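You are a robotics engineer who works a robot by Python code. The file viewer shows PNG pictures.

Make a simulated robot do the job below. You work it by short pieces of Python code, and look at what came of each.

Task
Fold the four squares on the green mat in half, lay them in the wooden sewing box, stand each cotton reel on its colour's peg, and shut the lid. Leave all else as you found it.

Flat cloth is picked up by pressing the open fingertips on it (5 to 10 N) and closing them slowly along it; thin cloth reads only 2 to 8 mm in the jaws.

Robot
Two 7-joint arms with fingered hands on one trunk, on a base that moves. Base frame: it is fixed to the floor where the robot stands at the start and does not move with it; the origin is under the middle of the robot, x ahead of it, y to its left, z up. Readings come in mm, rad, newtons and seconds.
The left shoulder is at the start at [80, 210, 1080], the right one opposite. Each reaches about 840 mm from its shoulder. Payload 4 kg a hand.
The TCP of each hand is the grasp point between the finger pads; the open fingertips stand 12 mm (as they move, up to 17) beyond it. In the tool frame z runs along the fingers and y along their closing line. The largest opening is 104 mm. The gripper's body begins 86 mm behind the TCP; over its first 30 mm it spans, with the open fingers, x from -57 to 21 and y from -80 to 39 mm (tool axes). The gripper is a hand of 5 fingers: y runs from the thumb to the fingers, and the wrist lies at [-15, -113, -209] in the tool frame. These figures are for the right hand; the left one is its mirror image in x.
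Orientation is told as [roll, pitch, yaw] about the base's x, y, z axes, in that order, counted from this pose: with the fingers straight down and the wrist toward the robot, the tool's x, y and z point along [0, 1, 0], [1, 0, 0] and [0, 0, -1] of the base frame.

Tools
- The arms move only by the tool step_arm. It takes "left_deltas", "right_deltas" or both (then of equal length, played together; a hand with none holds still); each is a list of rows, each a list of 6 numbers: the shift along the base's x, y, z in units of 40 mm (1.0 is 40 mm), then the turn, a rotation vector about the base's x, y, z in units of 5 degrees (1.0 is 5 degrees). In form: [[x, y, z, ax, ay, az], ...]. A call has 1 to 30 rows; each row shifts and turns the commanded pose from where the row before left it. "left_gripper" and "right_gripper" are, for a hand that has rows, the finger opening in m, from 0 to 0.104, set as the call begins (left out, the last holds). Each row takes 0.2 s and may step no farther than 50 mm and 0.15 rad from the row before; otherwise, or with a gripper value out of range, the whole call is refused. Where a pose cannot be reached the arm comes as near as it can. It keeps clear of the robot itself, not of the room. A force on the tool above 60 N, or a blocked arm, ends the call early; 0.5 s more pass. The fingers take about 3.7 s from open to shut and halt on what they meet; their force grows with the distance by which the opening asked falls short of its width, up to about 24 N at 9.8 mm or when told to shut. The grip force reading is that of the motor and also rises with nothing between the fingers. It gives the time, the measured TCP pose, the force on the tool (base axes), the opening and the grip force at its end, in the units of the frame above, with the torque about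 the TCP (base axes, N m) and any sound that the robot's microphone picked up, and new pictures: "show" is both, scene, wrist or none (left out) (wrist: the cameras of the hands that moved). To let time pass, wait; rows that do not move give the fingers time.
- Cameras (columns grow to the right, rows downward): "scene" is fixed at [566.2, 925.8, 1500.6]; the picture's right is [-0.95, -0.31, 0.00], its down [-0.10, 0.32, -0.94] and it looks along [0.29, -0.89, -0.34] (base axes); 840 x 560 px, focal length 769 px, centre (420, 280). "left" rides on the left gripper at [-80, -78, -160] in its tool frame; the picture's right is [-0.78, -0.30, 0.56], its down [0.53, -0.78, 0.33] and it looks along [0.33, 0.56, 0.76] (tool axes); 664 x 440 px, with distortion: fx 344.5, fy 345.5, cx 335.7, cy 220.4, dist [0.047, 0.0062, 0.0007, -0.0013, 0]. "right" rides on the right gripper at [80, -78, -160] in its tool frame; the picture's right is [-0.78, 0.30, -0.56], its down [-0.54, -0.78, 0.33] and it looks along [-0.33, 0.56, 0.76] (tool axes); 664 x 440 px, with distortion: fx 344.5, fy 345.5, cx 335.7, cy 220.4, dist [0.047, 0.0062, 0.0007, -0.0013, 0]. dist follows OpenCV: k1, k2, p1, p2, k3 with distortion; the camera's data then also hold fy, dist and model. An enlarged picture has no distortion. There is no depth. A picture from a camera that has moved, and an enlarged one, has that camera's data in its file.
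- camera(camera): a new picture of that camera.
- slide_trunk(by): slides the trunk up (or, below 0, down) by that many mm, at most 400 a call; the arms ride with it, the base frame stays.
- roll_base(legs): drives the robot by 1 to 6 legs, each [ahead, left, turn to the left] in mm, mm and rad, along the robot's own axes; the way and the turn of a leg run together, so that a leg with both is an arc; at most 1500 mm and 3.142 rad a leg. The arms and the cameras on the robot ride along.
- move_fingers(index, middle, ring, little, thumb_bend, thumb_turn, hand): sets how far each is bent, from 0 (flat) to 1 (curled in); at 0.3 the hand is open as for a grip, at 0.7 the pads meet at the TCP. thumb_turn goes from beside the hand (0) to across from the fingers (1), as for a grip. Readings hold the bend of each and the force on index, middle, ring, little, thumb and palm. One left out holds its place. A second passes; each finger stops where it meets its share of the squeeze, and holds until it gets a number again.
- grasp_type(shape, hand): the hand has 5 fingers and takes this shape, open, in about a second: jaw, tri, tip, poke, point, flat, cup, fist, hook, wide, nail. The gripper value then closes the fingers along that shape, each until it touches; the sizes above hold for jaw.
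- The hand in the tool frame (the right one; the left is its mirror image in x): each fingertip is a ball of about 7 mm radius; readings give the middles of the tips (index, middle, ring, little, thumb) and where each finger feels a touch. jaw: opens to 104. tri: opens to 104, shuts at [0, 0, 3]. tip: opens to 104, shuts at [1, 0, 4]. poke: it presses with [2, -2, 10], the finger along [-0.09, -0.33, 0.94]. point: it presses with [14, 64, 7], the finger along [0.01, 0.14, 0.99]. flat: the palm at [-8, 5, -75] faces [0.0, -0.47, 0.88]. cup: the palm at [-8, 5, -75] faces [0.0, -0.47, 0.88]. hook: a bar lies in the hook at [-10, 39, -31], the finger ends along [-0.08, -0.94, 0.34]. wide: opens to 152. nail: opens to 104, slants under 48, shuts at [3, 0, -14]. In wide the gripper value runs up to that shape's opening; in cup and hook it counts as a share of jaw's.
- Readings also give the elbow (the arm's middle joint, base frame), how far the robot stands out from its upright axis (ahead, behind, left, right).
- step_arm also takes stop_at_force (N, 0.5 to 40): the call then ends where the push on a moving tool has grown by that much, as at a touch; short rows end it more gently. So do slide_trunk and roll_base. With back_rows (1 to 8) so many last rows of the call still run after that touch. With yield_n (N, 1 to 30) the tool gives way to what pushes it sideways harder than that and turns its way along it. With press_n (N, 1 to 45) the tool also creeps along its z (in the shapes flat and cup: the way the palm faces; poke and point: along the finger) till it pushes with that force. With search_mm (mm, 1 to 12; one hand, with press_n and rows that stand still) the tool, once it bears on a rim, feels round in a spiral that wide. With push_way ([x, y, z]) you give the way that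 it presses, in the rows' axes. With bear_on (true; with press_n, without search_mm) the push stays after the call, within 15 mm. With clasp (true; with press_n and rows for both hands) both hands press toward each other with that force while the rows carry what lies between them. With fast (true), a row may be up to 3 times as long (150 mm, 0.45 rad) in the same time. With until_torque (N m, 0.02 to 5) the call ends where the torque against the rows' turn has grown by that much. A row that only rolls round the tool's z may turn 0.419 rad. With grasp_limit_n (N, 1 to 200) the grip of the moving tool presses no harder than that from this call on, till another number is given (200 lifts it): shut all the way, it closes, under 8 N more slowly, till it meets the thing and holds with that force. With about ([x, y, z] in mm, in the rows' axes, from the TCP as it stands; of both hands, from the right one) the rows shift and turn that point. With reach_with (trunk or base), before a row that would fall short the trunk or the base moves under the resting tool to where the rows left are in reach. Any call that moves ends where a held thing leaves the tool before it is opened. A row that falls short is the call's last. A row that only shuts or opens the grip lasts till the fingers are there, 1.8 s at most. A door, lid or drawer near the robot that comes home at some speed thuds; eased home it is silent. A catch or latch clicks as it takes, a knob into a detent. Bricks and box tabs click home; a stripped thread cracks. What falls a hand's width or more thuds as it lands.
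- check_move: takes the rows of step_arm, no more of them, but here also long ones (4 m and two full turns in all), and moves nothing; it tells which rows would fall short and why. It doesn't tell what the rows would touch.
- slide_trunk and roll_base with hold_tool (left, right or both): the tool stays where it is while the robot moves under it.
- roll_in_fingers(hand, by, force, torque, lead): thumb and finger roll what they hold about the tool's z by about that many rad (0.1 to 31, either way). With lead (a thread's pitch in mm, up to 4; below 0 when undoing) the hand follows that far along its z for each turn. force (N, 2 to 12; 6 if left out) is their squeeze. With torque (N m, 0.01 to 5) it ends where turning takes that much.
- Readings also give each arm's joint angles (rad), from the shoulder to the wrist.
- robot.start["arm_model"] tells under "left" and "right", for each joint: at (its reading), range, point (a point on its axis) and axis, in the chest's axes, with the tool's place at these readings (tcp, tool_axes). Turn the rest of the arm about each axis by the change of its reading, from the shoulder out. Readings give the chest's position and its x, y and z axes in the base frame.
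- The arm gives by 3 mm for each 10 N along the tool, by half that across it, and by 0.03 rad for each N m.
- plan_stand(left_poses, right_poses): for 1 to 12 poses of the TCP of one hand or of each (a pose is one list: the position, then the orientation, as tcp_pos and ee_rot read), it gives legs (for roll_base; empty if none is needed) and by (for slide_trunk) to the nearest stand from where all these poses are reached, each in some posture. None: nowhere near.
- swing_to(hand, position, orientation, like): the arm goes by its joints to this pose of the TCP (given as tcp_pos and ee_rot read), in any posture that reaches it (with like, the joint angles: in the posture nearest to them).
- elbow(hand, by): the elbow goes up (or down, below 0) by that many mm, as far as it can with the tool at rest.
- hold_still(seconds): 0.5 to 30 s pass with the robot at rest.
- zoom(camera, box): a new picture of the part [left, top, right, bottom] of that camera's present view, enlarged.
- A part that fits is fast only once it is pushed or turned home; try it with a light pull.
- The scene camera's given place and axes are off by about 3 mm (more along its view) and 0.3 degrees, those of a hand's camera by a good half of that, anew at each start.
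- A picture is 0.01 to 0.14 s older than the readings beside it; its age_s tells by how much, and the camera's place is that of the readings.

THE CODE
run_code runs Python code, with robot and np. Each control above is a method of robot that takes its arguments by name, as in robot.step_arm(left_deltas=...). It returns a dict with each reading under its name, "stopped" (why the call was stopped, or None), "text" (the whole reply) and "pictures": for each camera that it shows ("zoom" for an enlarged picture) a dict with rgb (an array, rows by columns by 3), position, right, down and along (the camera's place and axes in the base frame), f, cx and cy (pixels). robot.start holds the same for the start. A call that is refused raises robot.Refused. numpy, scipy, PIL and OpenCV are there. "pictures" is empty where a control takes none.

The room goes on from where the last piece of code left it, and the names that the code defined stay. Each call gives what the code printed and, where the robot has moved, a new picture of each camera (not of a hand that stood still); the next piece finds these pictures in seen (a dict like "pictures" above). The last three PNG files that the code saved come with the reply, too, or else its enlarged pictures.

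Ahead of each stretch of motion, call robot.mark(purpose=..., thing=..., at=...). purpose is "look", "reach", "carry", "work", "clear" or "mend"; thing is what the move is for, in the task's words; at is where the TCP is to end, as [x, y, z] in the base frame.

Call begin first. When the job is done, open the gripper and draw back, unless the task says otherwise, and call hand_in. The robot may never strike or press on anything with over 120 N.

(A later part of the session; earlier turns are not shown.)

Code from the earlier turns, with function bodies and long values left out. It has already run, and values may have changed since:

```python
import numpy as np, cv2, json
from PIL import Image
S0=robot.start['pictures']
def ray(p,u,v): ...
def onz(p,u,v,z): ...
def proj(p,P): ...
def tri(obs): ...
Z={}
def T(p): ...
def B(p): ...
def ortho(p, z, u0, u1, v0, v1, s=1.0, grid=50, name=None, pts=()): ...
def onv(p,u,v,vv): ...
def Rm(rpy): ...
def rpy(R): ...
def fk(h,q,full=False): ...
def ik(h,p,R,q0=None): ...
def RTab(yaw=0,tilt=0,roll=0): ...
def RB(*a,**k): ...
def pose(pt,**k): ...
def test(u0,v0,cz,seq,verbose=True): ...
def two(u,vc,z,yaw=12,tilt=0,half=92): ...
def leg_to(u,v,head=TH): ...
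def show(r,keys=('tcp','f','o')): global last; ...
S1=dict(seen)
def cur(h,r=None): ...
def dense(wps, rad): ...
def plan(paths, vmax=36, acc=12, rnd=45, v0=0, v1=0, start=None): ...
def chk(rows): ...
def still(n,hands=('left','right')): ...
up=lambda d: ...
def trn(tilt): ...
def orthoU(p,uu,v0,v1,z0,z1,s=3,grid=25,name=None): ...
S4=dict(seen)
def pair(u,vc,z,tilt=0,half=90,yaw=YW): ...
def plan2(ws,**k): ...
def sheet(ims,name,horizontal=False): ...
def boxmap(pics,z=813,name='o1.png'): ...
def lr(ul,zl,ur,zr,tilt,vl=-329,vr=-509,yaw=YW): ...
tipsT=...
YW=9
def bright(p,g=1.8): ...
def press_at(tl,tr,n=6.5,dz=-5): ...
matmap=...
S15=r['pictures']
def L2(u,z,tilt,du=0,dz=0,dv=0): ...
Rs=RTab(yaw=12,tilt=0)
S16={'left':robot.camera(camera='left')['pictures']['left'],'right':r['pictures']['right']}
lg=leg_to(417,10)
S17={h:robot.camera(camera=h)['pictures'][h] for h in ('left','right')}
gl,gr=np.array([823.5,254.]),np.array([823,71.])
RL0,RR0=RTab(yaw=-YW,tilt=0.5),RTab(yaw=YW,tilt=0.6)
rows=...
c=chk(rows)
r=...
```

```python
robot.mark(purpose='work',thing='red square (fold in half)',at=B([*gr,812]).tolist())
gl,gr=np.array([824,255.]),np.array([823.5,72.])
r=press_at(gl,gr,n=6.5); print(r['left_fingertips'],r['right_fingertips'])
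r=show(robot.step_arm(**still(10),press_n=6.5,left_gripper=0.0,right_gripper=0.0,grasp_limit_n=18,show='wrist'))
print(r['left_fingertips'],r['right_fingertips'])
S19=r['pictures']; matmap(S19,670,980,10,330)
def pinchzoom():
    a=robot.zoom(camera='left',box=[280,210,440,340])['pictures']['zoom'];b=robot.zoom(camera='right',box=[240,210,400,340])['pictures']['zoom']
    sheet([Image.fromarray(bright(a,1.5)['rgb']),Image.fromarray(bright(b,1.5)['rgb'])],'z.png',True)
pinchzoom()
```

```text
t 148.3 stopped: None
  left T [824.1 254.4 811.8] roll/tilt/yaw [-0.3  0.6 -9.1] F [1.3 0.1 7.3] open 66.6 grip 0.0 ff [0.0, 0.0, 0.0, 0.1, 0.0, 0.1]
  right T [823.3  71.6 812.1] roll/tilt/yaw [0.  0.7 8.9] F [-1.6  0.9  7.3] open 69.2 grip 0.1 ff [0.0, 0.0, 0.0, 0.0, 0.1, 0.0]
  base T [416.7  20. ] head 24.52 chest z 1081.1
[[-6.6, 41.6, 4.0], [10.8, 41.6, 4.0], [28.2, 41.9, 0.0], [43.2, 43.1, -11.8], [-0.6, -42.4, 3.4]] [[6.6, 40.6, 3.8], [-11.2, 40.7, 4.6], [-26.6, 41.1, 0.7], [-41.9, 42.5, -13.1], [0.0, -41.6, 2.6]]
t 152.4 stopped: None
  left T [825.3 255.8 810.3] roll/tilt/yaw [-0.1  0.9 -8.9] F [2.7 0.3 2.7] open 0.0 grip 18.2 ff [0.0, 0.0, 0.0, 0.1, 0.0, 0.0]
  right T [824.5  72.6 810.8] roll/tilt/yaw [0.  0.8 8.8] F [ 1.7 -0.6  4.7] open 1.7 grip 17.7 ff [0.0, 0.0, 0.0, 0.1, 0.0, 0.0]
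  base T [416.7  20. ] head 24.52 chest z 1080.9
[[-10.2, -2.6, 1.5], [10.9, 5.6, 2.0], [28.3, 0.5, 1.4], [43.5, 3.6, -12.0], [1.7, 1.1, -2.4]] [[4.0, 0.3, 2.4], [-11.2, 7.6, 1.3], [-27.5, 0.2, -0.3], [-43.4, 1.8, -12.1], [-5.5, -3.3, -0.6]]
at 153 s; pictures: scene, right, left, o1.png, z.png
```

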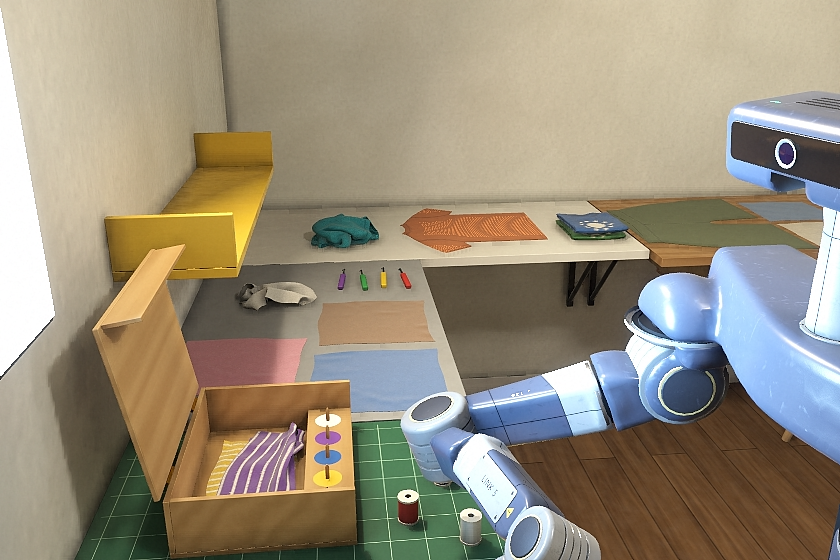

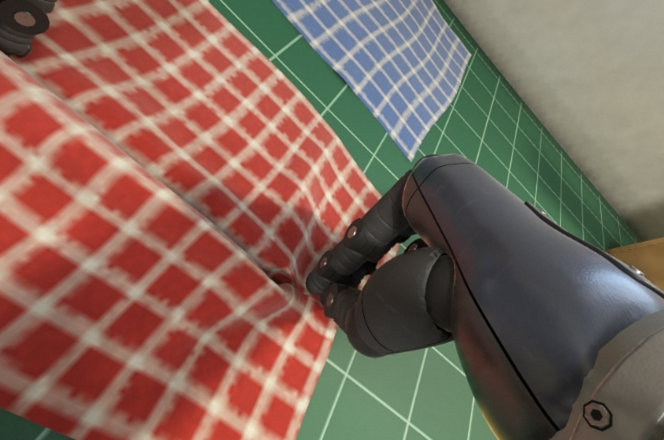

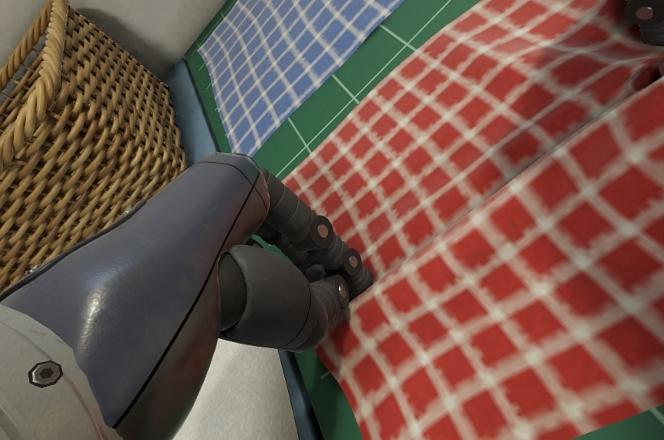

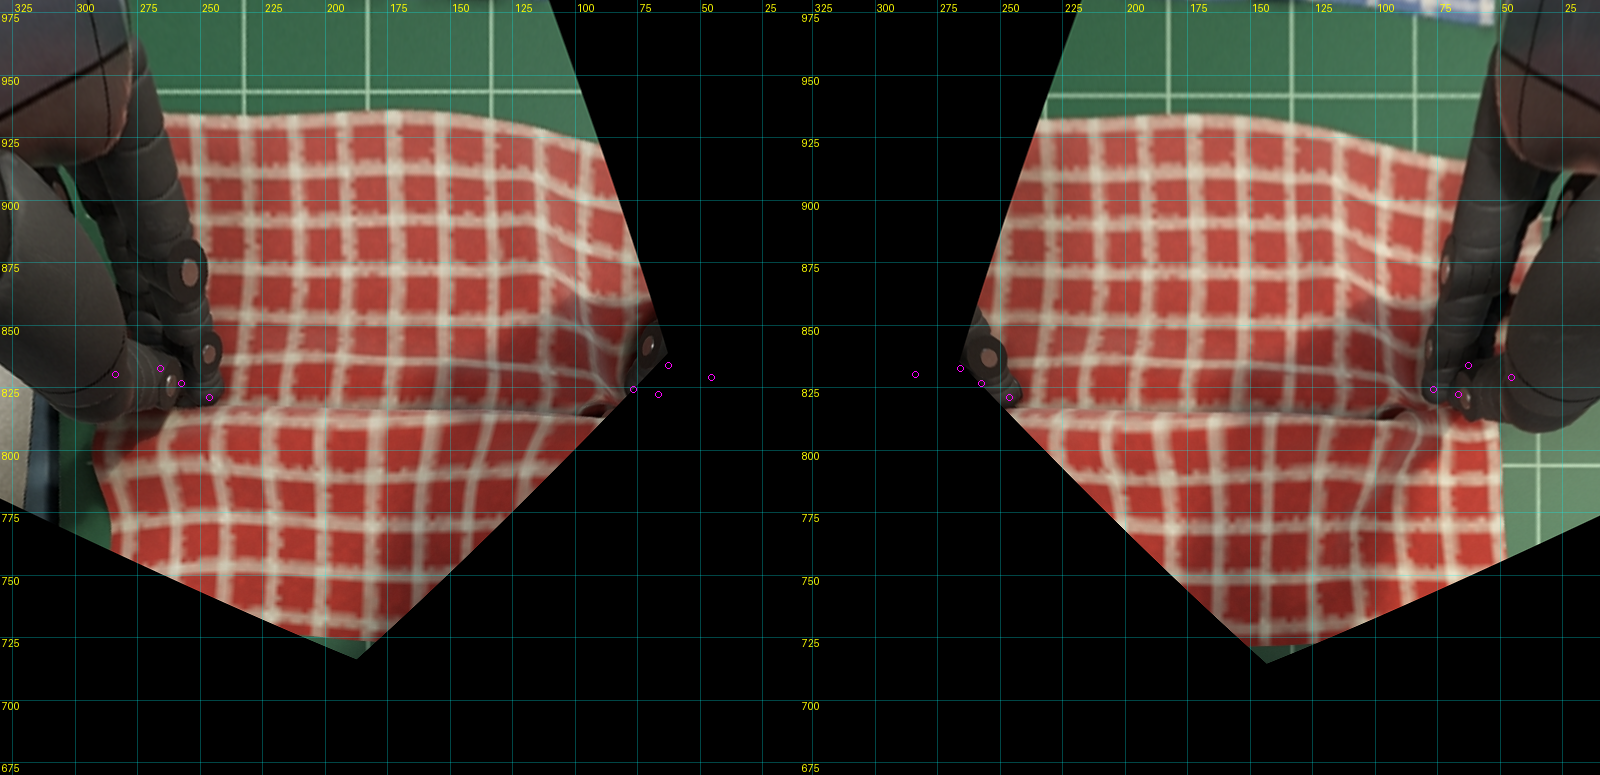

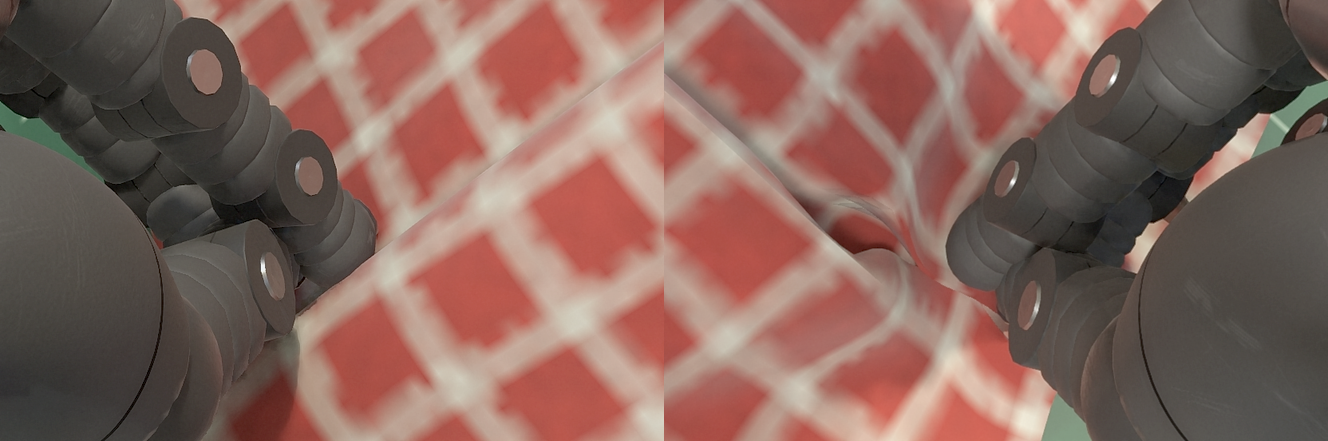

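```python
r=show(robot.step_arm(left_deltas=[up([0,0,6]),up([0,0,10]),up([0,0,10])],right_deltas=[up([0,0,6]),up([0,0,10]),up([0,0,10])],show='wrist'))
print(r['left_fingertips'],r['right_fingertips'])
S19=r['pictures']; matmap(S19,670,980,10,330); pinchzoom()
```

```text
t 153.1 stopped: stopped in row 1 (left hand): the held thing left the tool; the commanded pose is now the measured one
  left T [824.3 255.5 812.6] roll/tilt/yaw [ 0.   0.7 -9. ] F [ 0.5 -0.1 -0.3] open 0.0 grip 18.2 ff [0.0, 0.0, 0.1, 0.0, 0.0, 0.0]
  right T [823.3  72.4 812.2] roll/tilt/yaw [0.  0.6 8.9] F [ 1.3  2.4 -2.3] open 0.0 grip 18.1 ff [0.0, 0.0, 0.1, 0.1, 0.0, 0.1]
  base T [416.7  20. ] head 24.52 chest z 1080.7
[[-8.9, -2.8, 1.8], [11.0, 5.0, 3.1], [28.1, -0.1, 1.1], [43.4, 2.3, -11.9], [0.8, 2.4, -0.8]] [[5.5, -2.9, 1.9], [-11.3, 7.0, 3.2], [-27.5, 0.2, -0.3], [-43.5, 1.2, -12.3], [-4.5, -2.2, -0.7]]
at 153 s; pictures: scene, o1.png, z.png
```

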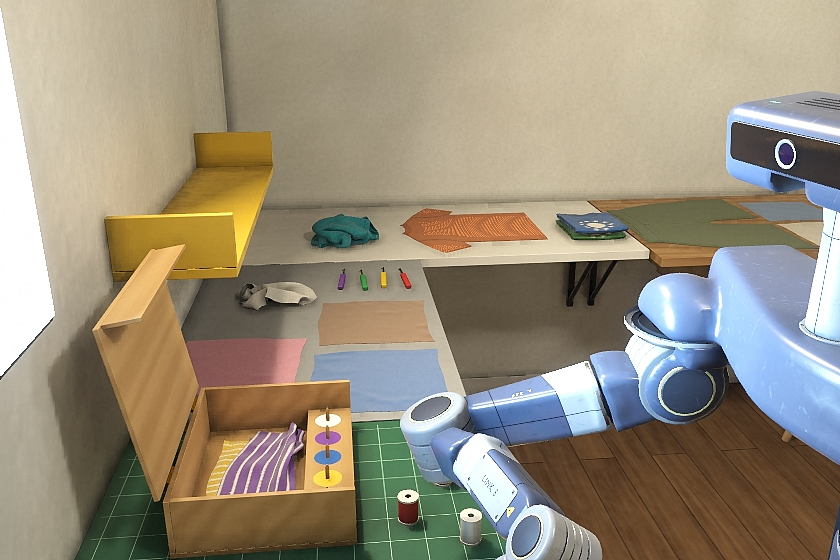

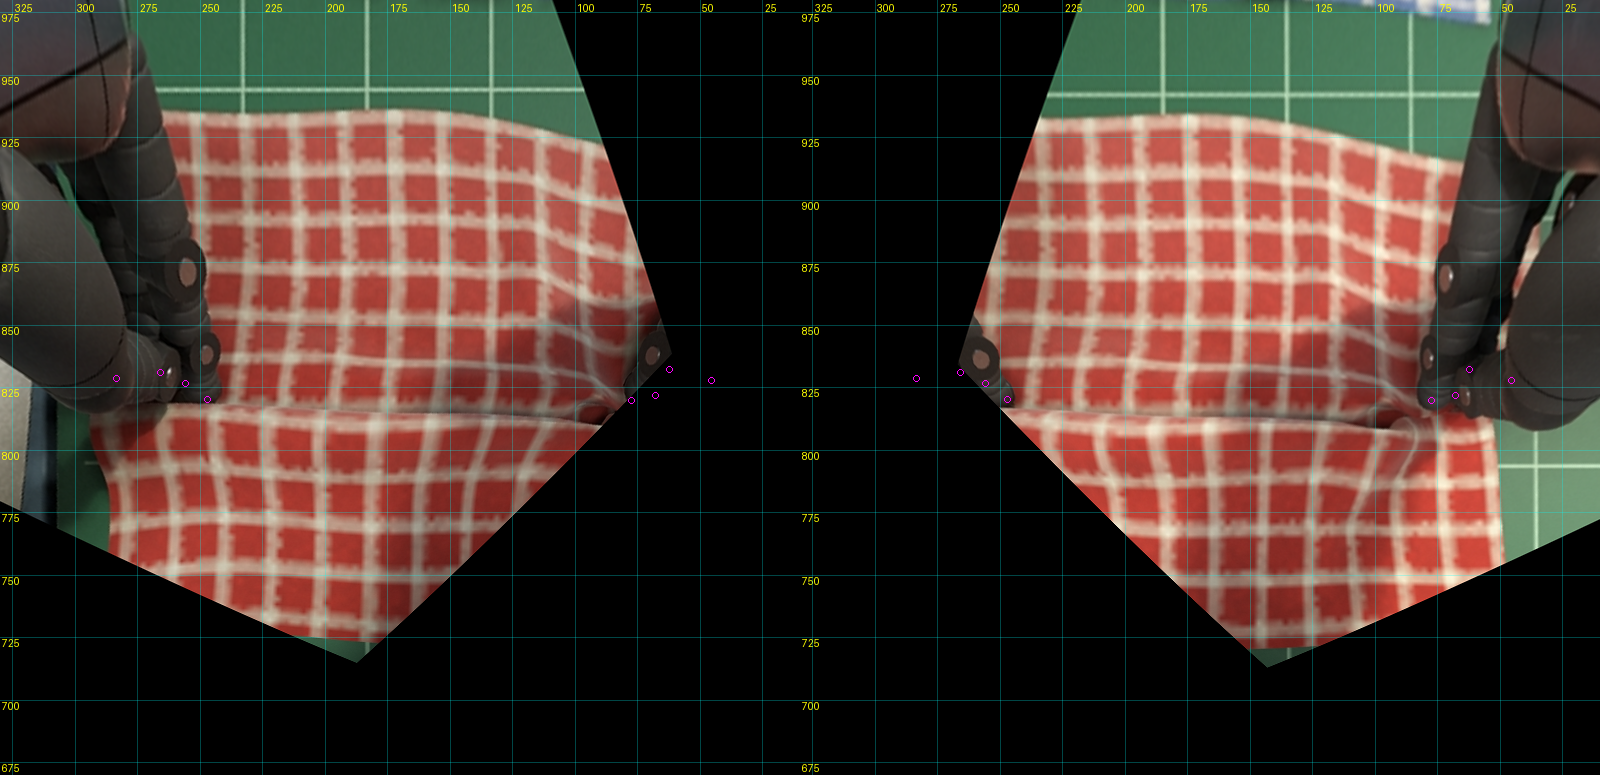

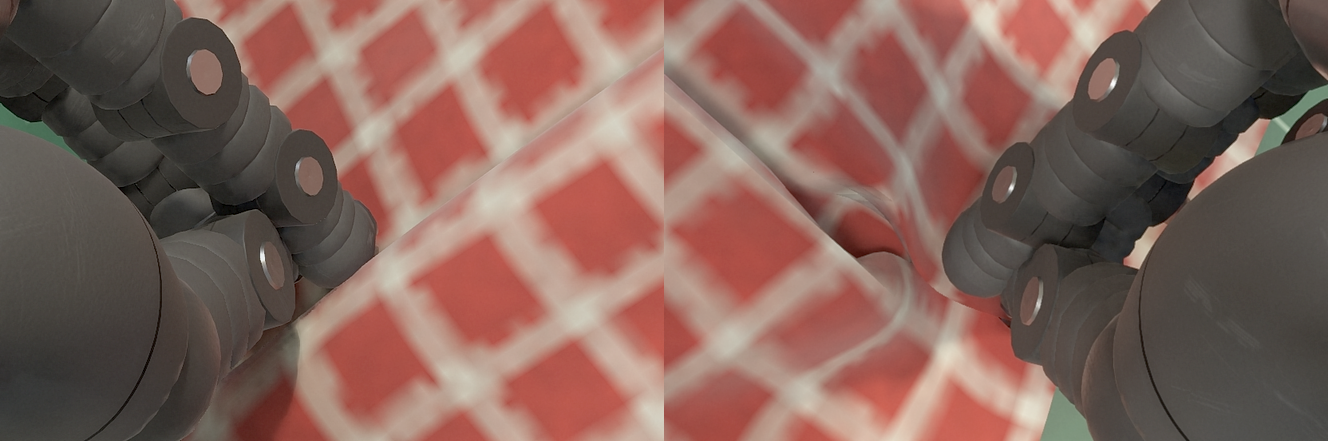

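```python
robot.mark(purpose='mend',thing='red square',at=B([735,74,814]).tolist())
RL4,RR4=RTab(yaw=-YW,tilt=4),RTab(yaw=YW,tilt=4)
r=show(robot.step_arm(left_deltas=[up([0,0,10]),up([0,0,14])],right_deltas=[up([0,0,10]),up([0,0,14])]))
rows=plan({'left':[([792,252,838],RL4),([789,252,824],RL4)],'right':[([789,76,838],RR4),([786,76,824],RR4)]},vmax=16,acc=8,rnd=8)
r=show(robot.step_arm(**rows,left_gripper=0.058,right_gripper=0.058))
r=press_at([789,252],[786,76],n=3.5); print(tipsT('left')[4],tipsT('right')[4])
matmap(r['pictures'],670,980,10,330)
```

```text
t 154.8 stopped: None
  left T [824.  256.1 835.9] roll/tilt/yaw [-0.1  0.6 -9. ] F [ 0.9  0.7 -1.4] open 0.8 grip 2.9 ff [0.0, 0.1, 0.1, 0.0, 0.0, 0.0]
  right T [823.   73.4 835.8] roll/tilt/yaw [-0.1  0.5  8.9] F [-0.3  2.7 -0.9] open 1.4 grip 3.1 ff [0.0, 0.0, 0.0, 0.0, 0.0, 0.0]
  base T [416.7  20. ] head 24.52 chest z 1080.9
t 156.3 stopped: None
  left T [789.5 252.1 824.4] roll/tilt/yaw [ 0.   4.1 -8.9] F [ 0.6 -0.2  0.5] open 56.6 grip 0.0 ff [0.0, 0.1, 0.0, 0.1, 0.0, 0.0]
  right T [786.7  75.8 824. ] roll/tilt/yaw [0.2 4.2 8.9] F [0.8 0.8 0.2] open 57.1 grip 0.1 ff [0.1, 0.1, 0.0, 0.0, 0.0, 0.0]
  base T [416.7  20. ] head 24.52 chest z 1080.4
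t 157.8 stopped: None
  left T [789.2 252.1 814.2] roll/tilt/yaw [-0.   4.  -8.9] F [0.6 0.4 2.7] open 56.6 grip 0.1 ff [0.1, 0.0, 0.0, 0.0, 0.1, 0.0]
  right T [786.3  76.4 815. ] roll/tilt/yaw [0.3 4.  8.9] F [-0.   2.6  5.5] open 58.2 grip 0.1 ff [0.0, 0.1, 0.1, 0.0, 0.0, 0.1]
  base T [416.7  20. ] head 24.52 chest z 1080.5
[753.27 259.42 808.43] [751.1   70.51 809.29]
at 158 s; pictures: scene, right, left, o1.png
```

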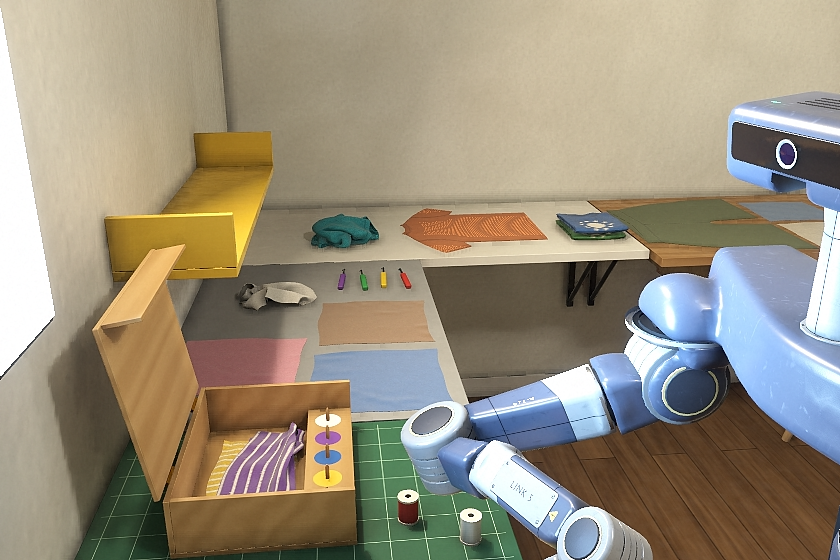

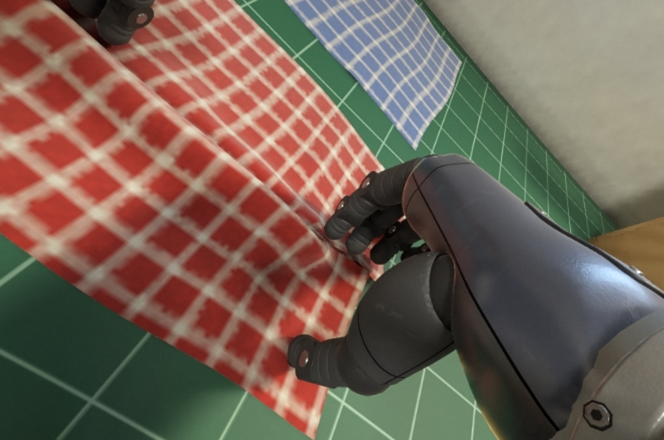

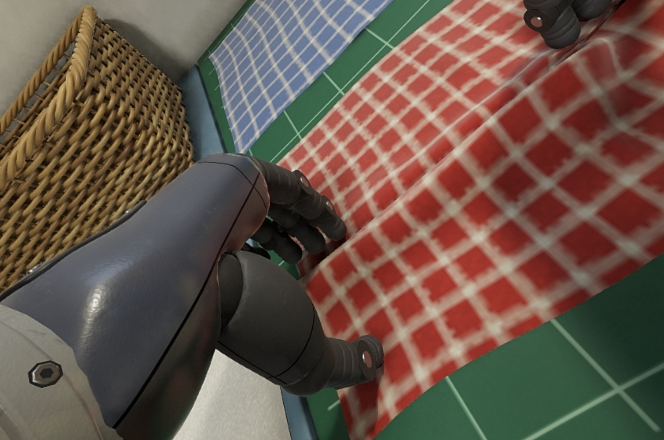

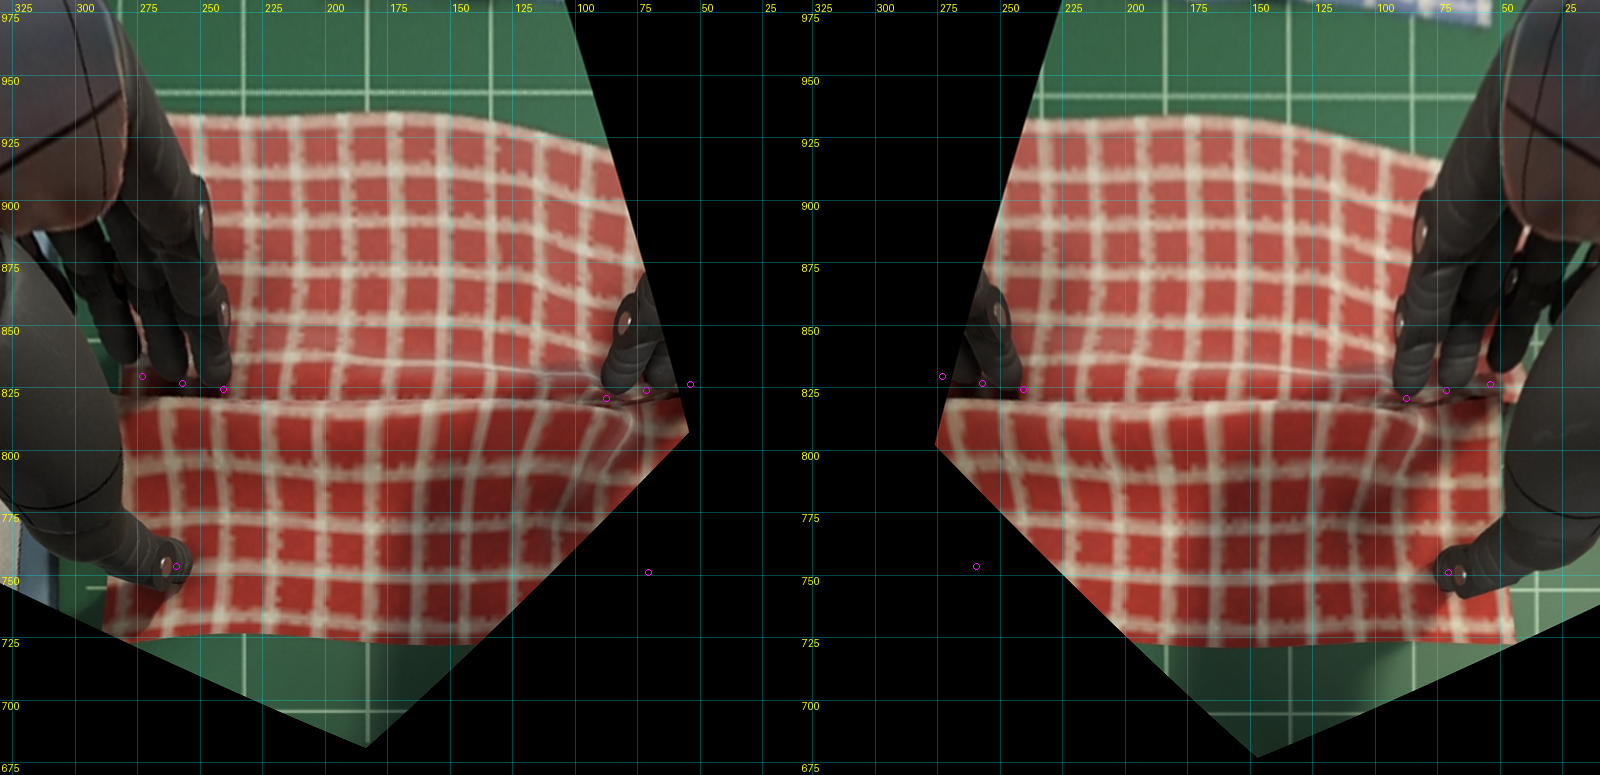

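```python
pr_=np.array([3,5,6,6,6,6,5,3.]); pr_/=pr_.sum()
r=show(robot.step_arm(left_deltas=[up([-39*k,0,0]) for k in pr_],right_deltas=[up([-53*k,0,0]) for k in pr_],press_n=3.5,show='wrist'))
matmap(r['pictures'],660,970,10,330)
```

```text
t 159.9 stopped: None
  left T [751.3 251.7 814.4] roll/tilt/yaw [ 0.1  3.9 -8.9] F [ 3.1 -0.1  5.2] open 58.5 grip 0.1 ff [0.1, 0.1, 0.1, 0.1, 2.1, 0.1]
  right T [735.   75.8 814.6] roll/tilt/yaw [0.2 4.  8.8] F [4.3 2.3 3.1] open 60.5 grip 5.2 ff [0.0, 0.0, 0.0, 0.0, 0.0, 0.0]
  base T [416.7  20. ] head 24.52 chest z 1080.4
at 160 s; pictures: scene, right, left, o1.png
```

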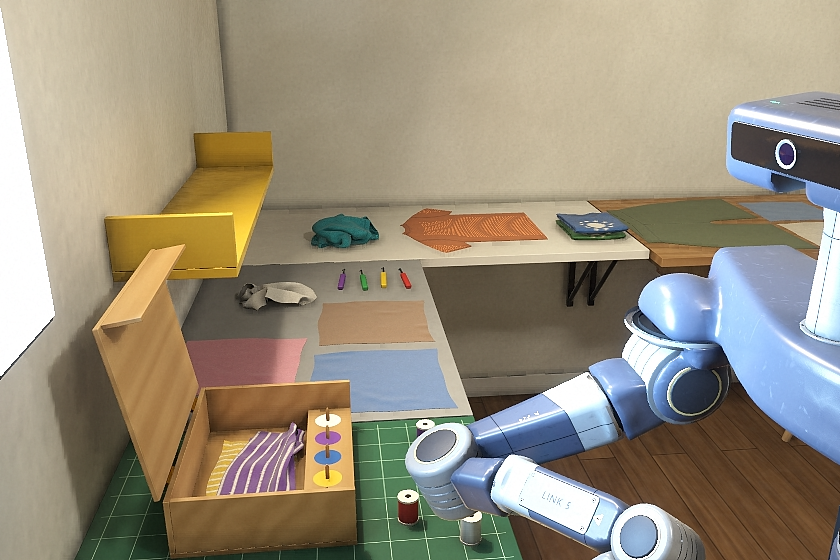

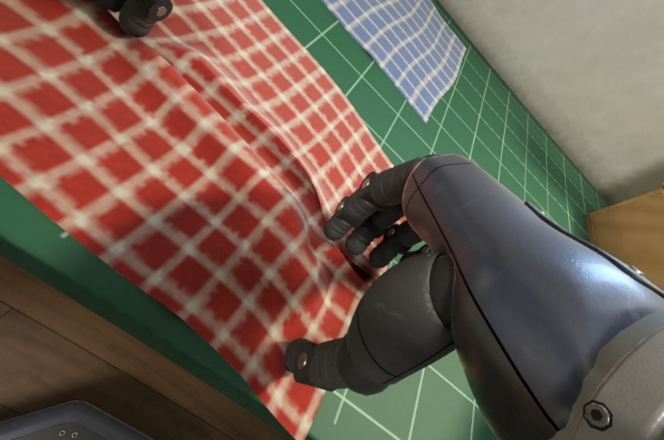

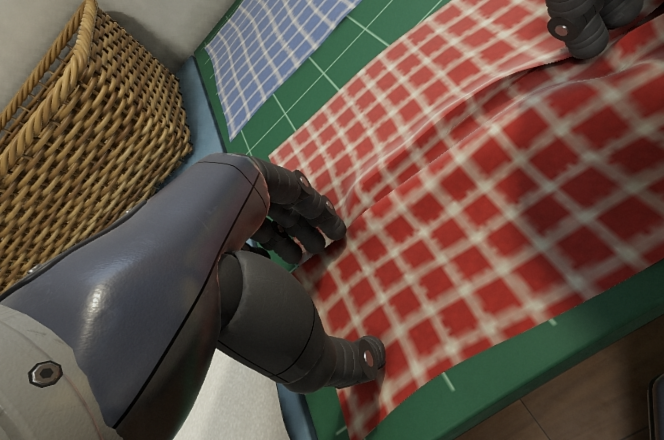

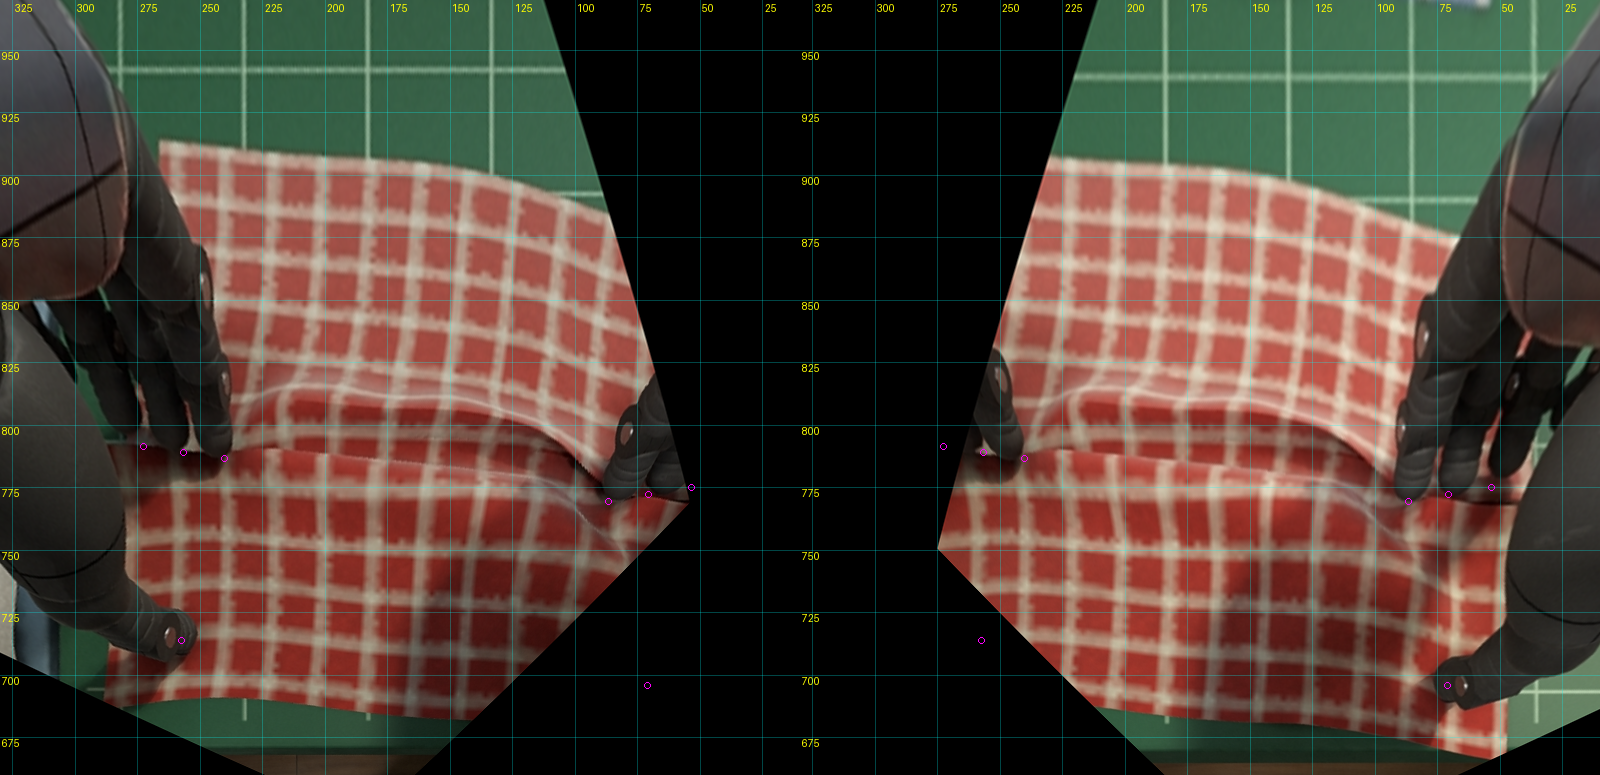

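```python
pl,Rl=cur('left'); pr,Rr=cur('right')
RL5,RR5=RTab(yaw=-YW,tilt=5),RTab(yaw=YW,tilt=5)
tl,tr=[926,238],[896,80]
tl,tr=[926,244],[894,70]
rows=plan({'left':[(pl+[0,0,36],Rl),([*tl,848],RL5),([*tl,824],RL5)],'right':[(pr+[0,0,36],Rr),([*tr,848],RR5),([*tr,824],RR5)]},vmax=32,acc=10,rnd=[14,14])
chk(rows); print(plan.pts['left'].round(0))
r=show(robot.step_arm(**rows))
r=press_at(tl,tr,n=3.5); print(tipsT('left')[4],tipsT('right')[4])
matmap(r['pictures'],700,1010,10,330)
```

```text
check: 10 rows: every row is in reach
left fingertips at the last pose, as now bent (base frame): [[779.0, 607.0, 822.0], [775.0, 623.0, 822.0], [771.0, 639.0, 826.0], [768.0, 655.0, 838.0], [706.0, 593.0, 816.0]]
right fingertips at the last pose, as now bent (base frame): [[807.0, 453.0, 821.0], [817.0, 439.0, 822.0], [824.0, 423.0, 825.0], [832.0, 412.0, 837.0], [756.0, 412.0, 817.0]]
[[751. 252. 814.]
 [751. 252. 821.]
 [751. 252. 838.]
 [770. 251. 850.]
 [802. 249. 850.]
 [833. 248. 849.]
 [864. 247. 849.]
 [895. 245. 848.]
 [921. 244. 846.]
 [926. 244. 831.]
 [926. 244. 824.]]
t 163.1 stopped: None
  left T [925.1 244.1 819.6] roll/tilt/yaw [-0.2  5.1 -8.9] F [ 0.6 -0.6 -0.4] open 58.0 grip 0.2 ff [0.0, 0.1, 0.1, 0.1, 0.0, 0.1]
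  right T [892.4  69.5 822.4] roll/tilt/yaw [-0.3  5.   8.9] F [ 1.2  1.3 -2.1] open 57.7 grip 0.1 ff [0.0, 0.0, 0.0, 0.1, 0.1, 0.0]
  base T [416.7  20. ] head 24.52 chest z 1081.0
t 164.3 stopped: None
  left T [925.9 243.4 815. ] roll/tilt/yaw [-0.2  4.9 -8.9] F [0.4 0.4 4.9] open 57.7 grip 0.0 ff [0.0, 0.0, 0.0, 0.1, 2.7, 0.0]
  right T [894.2  70.7 815.1] roll/tilt/yaw [-0.1  4.7  9. ] F [-0.2 -0.   3.7] open 57.4 grip 0.1 ff [0.0, 0.0, 0.0, 0.1, 0.3, 0.0]
  base T [416.7  20. ] head 24.52 chest z 1081.0
[889.19 248.87 808.99] [857.    64.49 808.89]
at 164 s; pictures: scene, right, left, o1.png
```

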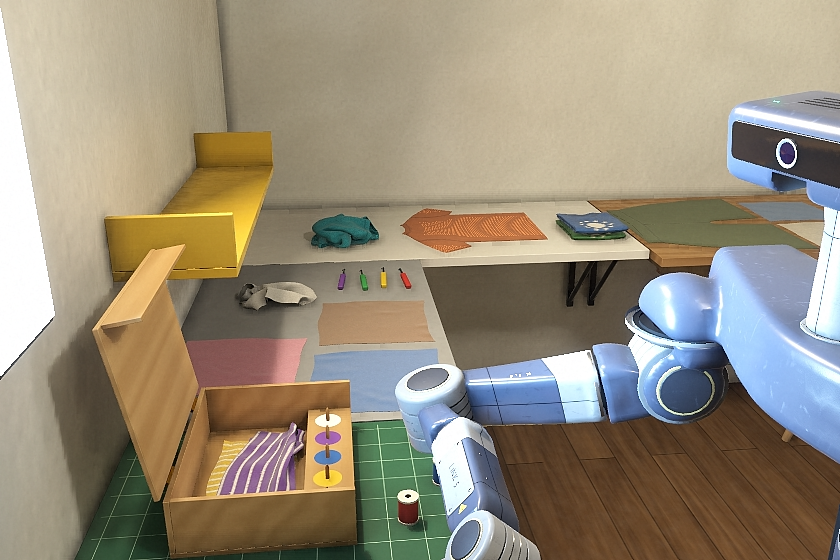

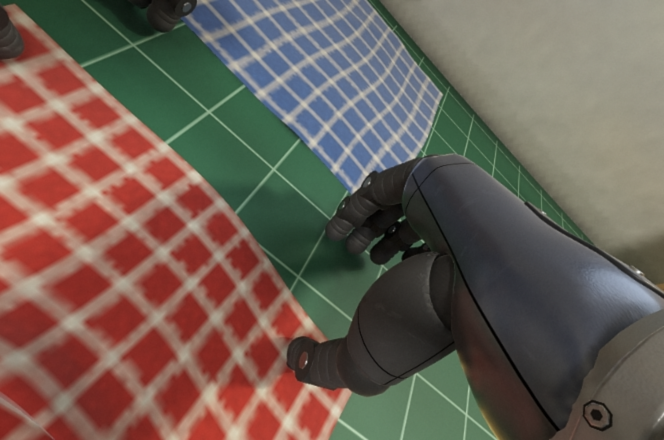

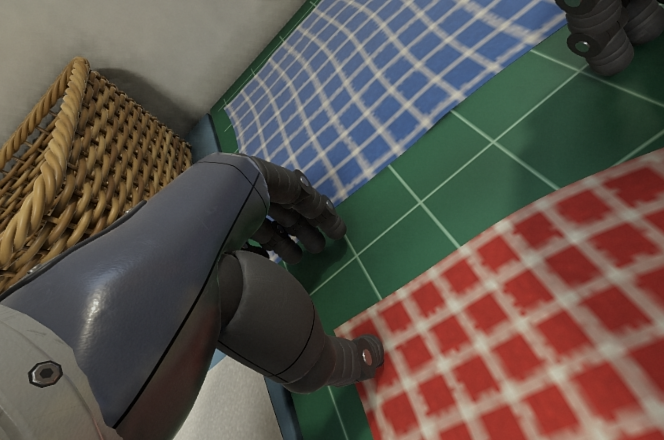

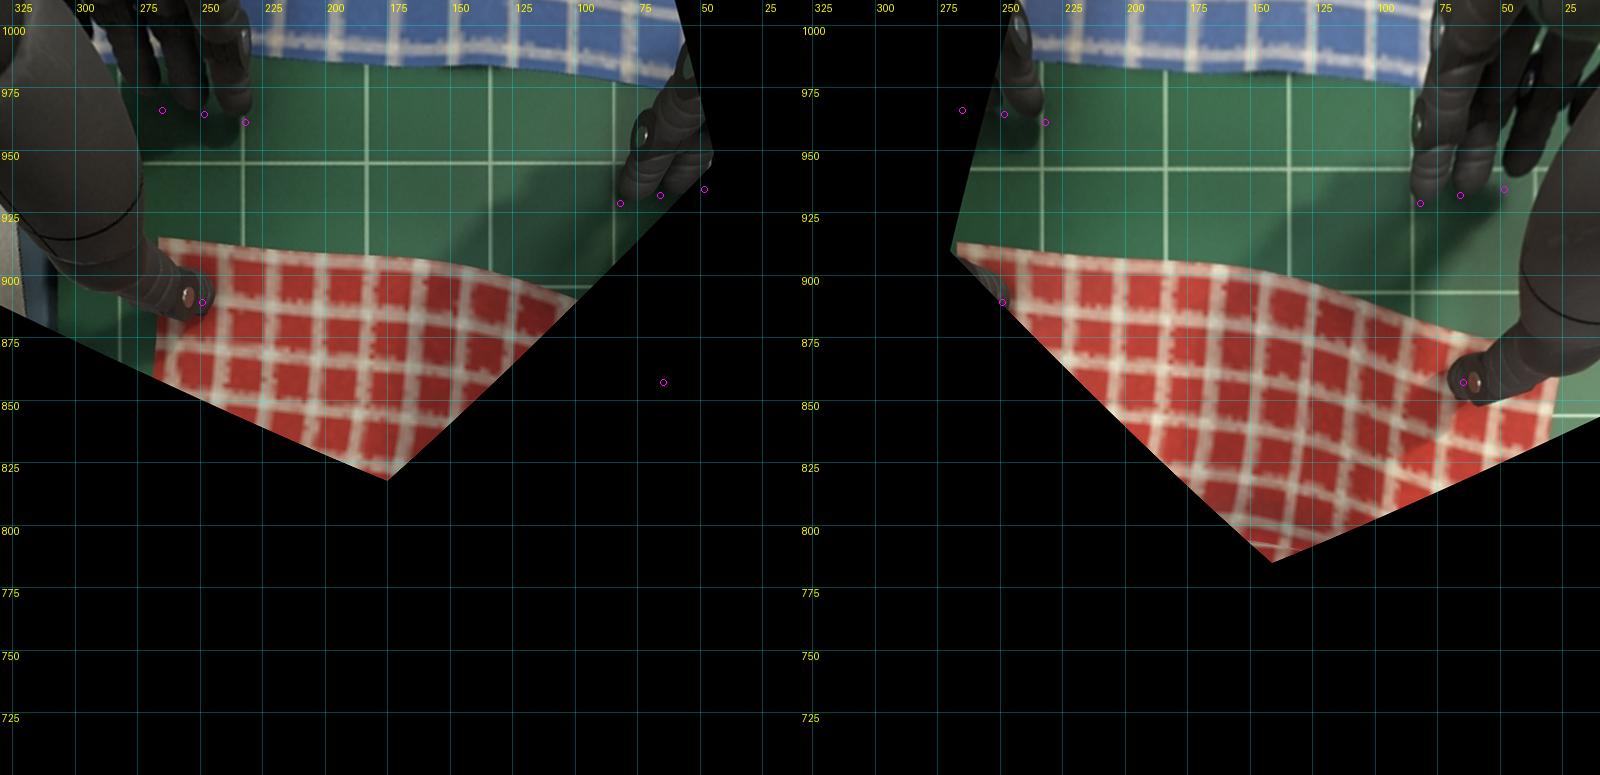

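```python
pr_=np.array([3,6,8,8,8,8,6,3.]); pr_/=pr_.sum()
r=show(robot.step_arm(left_deltas=[up([43*k,13*k,0]) for k in pr_],right_deltas=[up([74*k,10*k,0]) for k in pr_],press_n=3.5))
pl,Rl=cur('left'); pr,Rr=cur('right')
tl,tr=[843,254],[839,74]
rows=plan({'left':[(pl+[0,0,36],Rl),([*tl,846],RL5)],'right':[(pr+[0,0,36],Rr),([*tr,846],RR5)]},vmax=32,acc=10,rnd=[14])
r=show(robot.step_arm(**rows,show='wrist'))
matmap(r['pictures'],680,990,10,330)
```

```text
t 166.3 stopped: None
  left T [967.7 256.2 815.2] roll/tilt/yaw [-0.2  4.9 -8.9] F [-1.3 -0.3  1.3] open 57.1 grip 0.0 ff [0.0, 0.1, 0.0, 0.1, 1.2, 0.1]
  right T [967.3  80.8 815.2] roll/tilt/yaw [-0.1  4.7  9. ] F [-1.9  3.1  3.6] open 57.7 grip 0.0 ff [0.0, 0.0, 0.0, 0.0, 0.0, 0.0]
  base T [416.7  20. ] head 24.52 chest z 1081.0
t 168.3 stopped: None
  left T [843.8 254.6 844.9] roll/tilt/yaw [ 0.3  5.4 -9.4] F [ 1.3 -0.3 -0.6] open 57.7 grip 0.0 ff [0.1, 0.0, 0.0, 0.0, 0.0, 0.1]
  right T [839.6  73.  843.8] roll/tilt/yaw [-0.2  5.2  8.9] F [-1.1  0.6  0.4] open 57.1 grip 0.2 ff [0.0, 0.0, 0.0, 0.1, 0.0, 0.0]
  base T [416.7  20. ] head 24.52 chest z 1079.9
at 168 s; pictures: scene, right, left, o1.png
```

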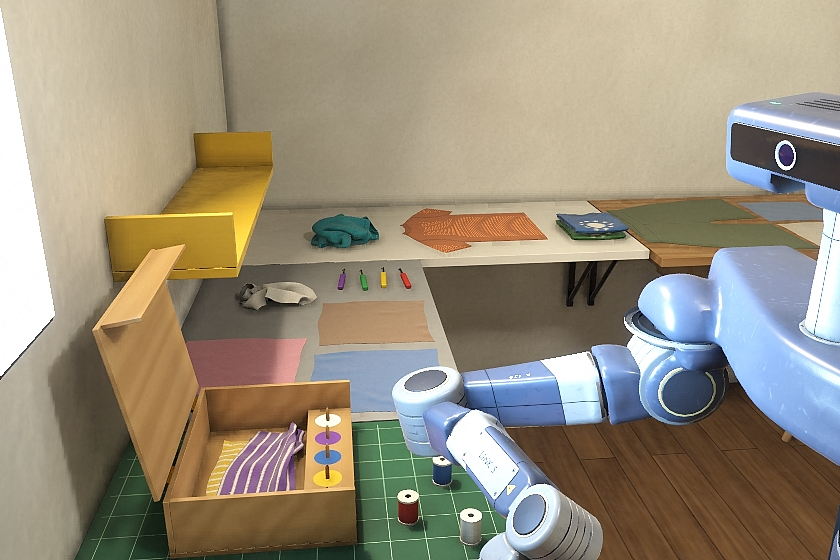

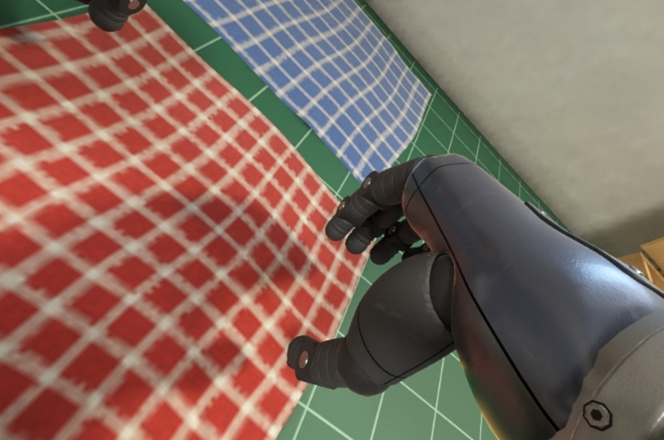

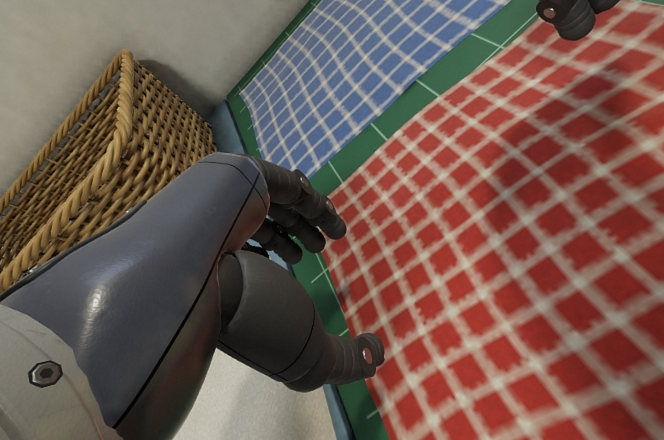

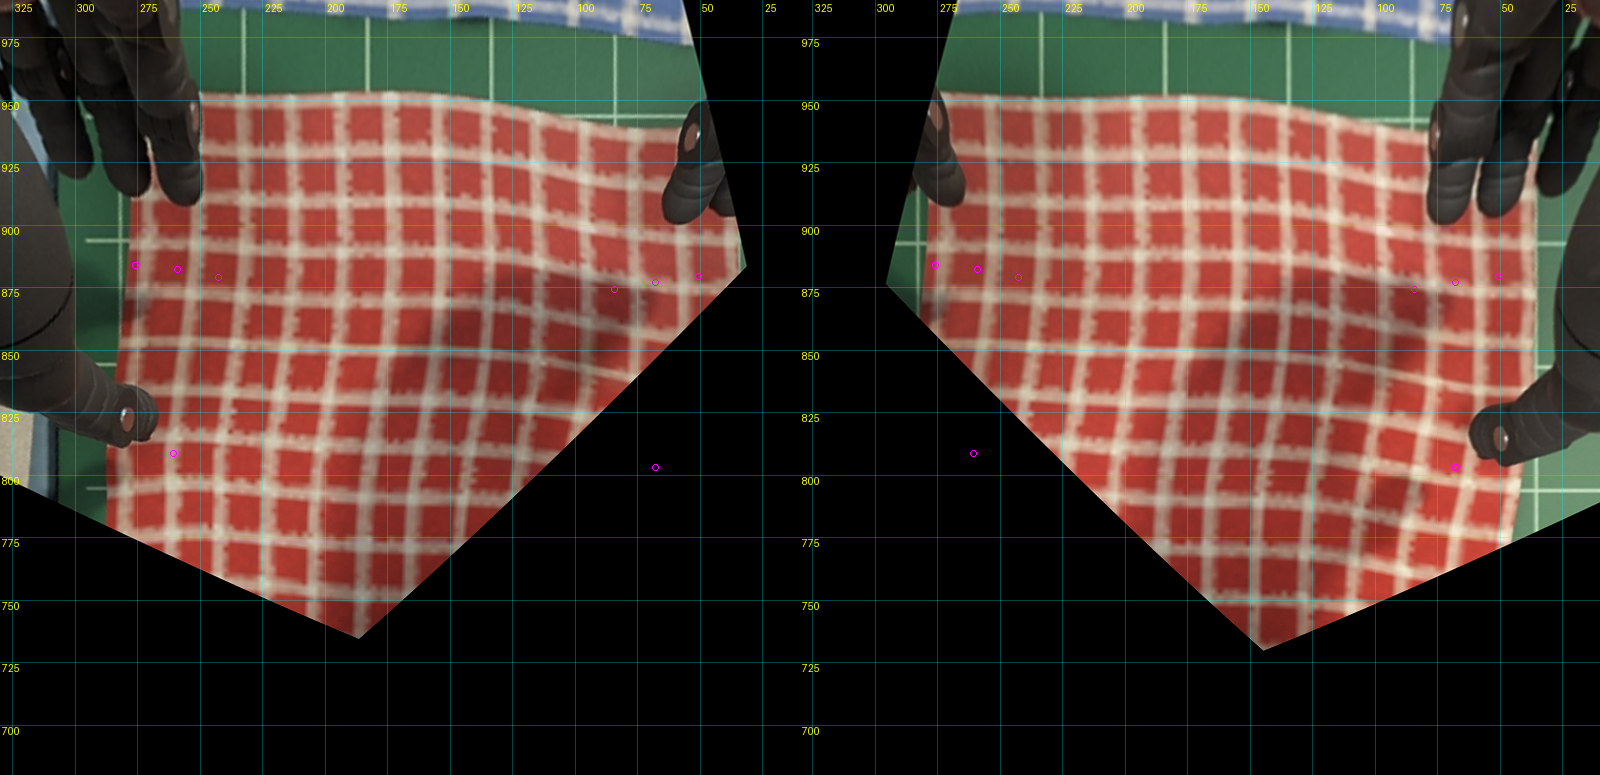

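```python
robot.mark(purpose='work',thing='red square (fold in half)',at=B([824,72,812]).tolist())
tl,tr=[843,252],[828,72]
rows=plan({'left':[([*tl,823],RL5)],'right':[([*tr,823],RR5)]},vmax=16,acc=10)
r=show(robot.step_arm(**rows))
r=press_at(tl,tr,n=3.5); print(tipsT('left')[4],tipsT('right')[4])
r=show(robot.step_arm(left_deltas=[up([3.75,0,0])]*4,right_deltas=[up([3.75,0,0])]*4,press_n=3.5,show='wrist'))
matmap(r['pictures'],680,990,10,330)
```

```text
t 169.4 stopped: None
  left T [843.1 252.  822.7] roll/tilt/yaw [ 0.1  4.7 -9.1] F [-0.  -1.3 -0.3] open 57.7 grip 0.0 ff [0.1, 0.1, 0.0, 0.1, 0.0, 0.1]
  right T [828.   72.8 822.4] roll/tilt/yaw [0.3 5.2 9.4] F [-2.7 -0.4  0.9] open 57.1 grip 0.1 ff [0.0, 0.1, 0.0, 0.1, 0.1, 0.1]
  base T [416.7  20. ] head 24.52 chest z 1079.9
t 170.9 stopped: None
  left T [843.5 251.7 814.9] roll/tilt/yaw [ 0.1  4.6 -9.1] F [ 1.7 -0.9  3.8] open 57.7 grip 0.1 ff [0.0, 0.1, 0.0, 0.0, 2.6, 0.1]
  right T [828.4  71.1 815.8] roll/tilt/yaw [0.3 5.2 9.4] F [-0.8  0.6  0.1] open 57.1 grip 0.1 ff [0.1, 0.0, 0.0, 0.1, 0.1, 0.0]
  base T [416.7  20. ] head 24.52 chest z 1079.9
[808.33 257.34 808.83] [792.04  65.38 809.13]
t 172.2 stopped: None
  left T [857.7 252.  814.7] roll/tilt/yaw [ 0.1  4.5 -9.1] F [-2.1 -0.6  2.2] open 58.0 grip 0.1 ff [0.0, 0.0, 0.1, 0.1, 1.0, 0.0]
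  right T [842.4  71.6 815.5] roll/tilt/yaw [0.3 4.9 9.4] F [-1.   2.1  2.5] open 56.6 grip 0.1 ff [0.0, 0.0, 0.1, 0.0, 0.1, 0.1]
  base T [416.7  20. ] head 24.52 chest z 1079.8
at 172 s; pictures: scene, right, left, o1.png
```

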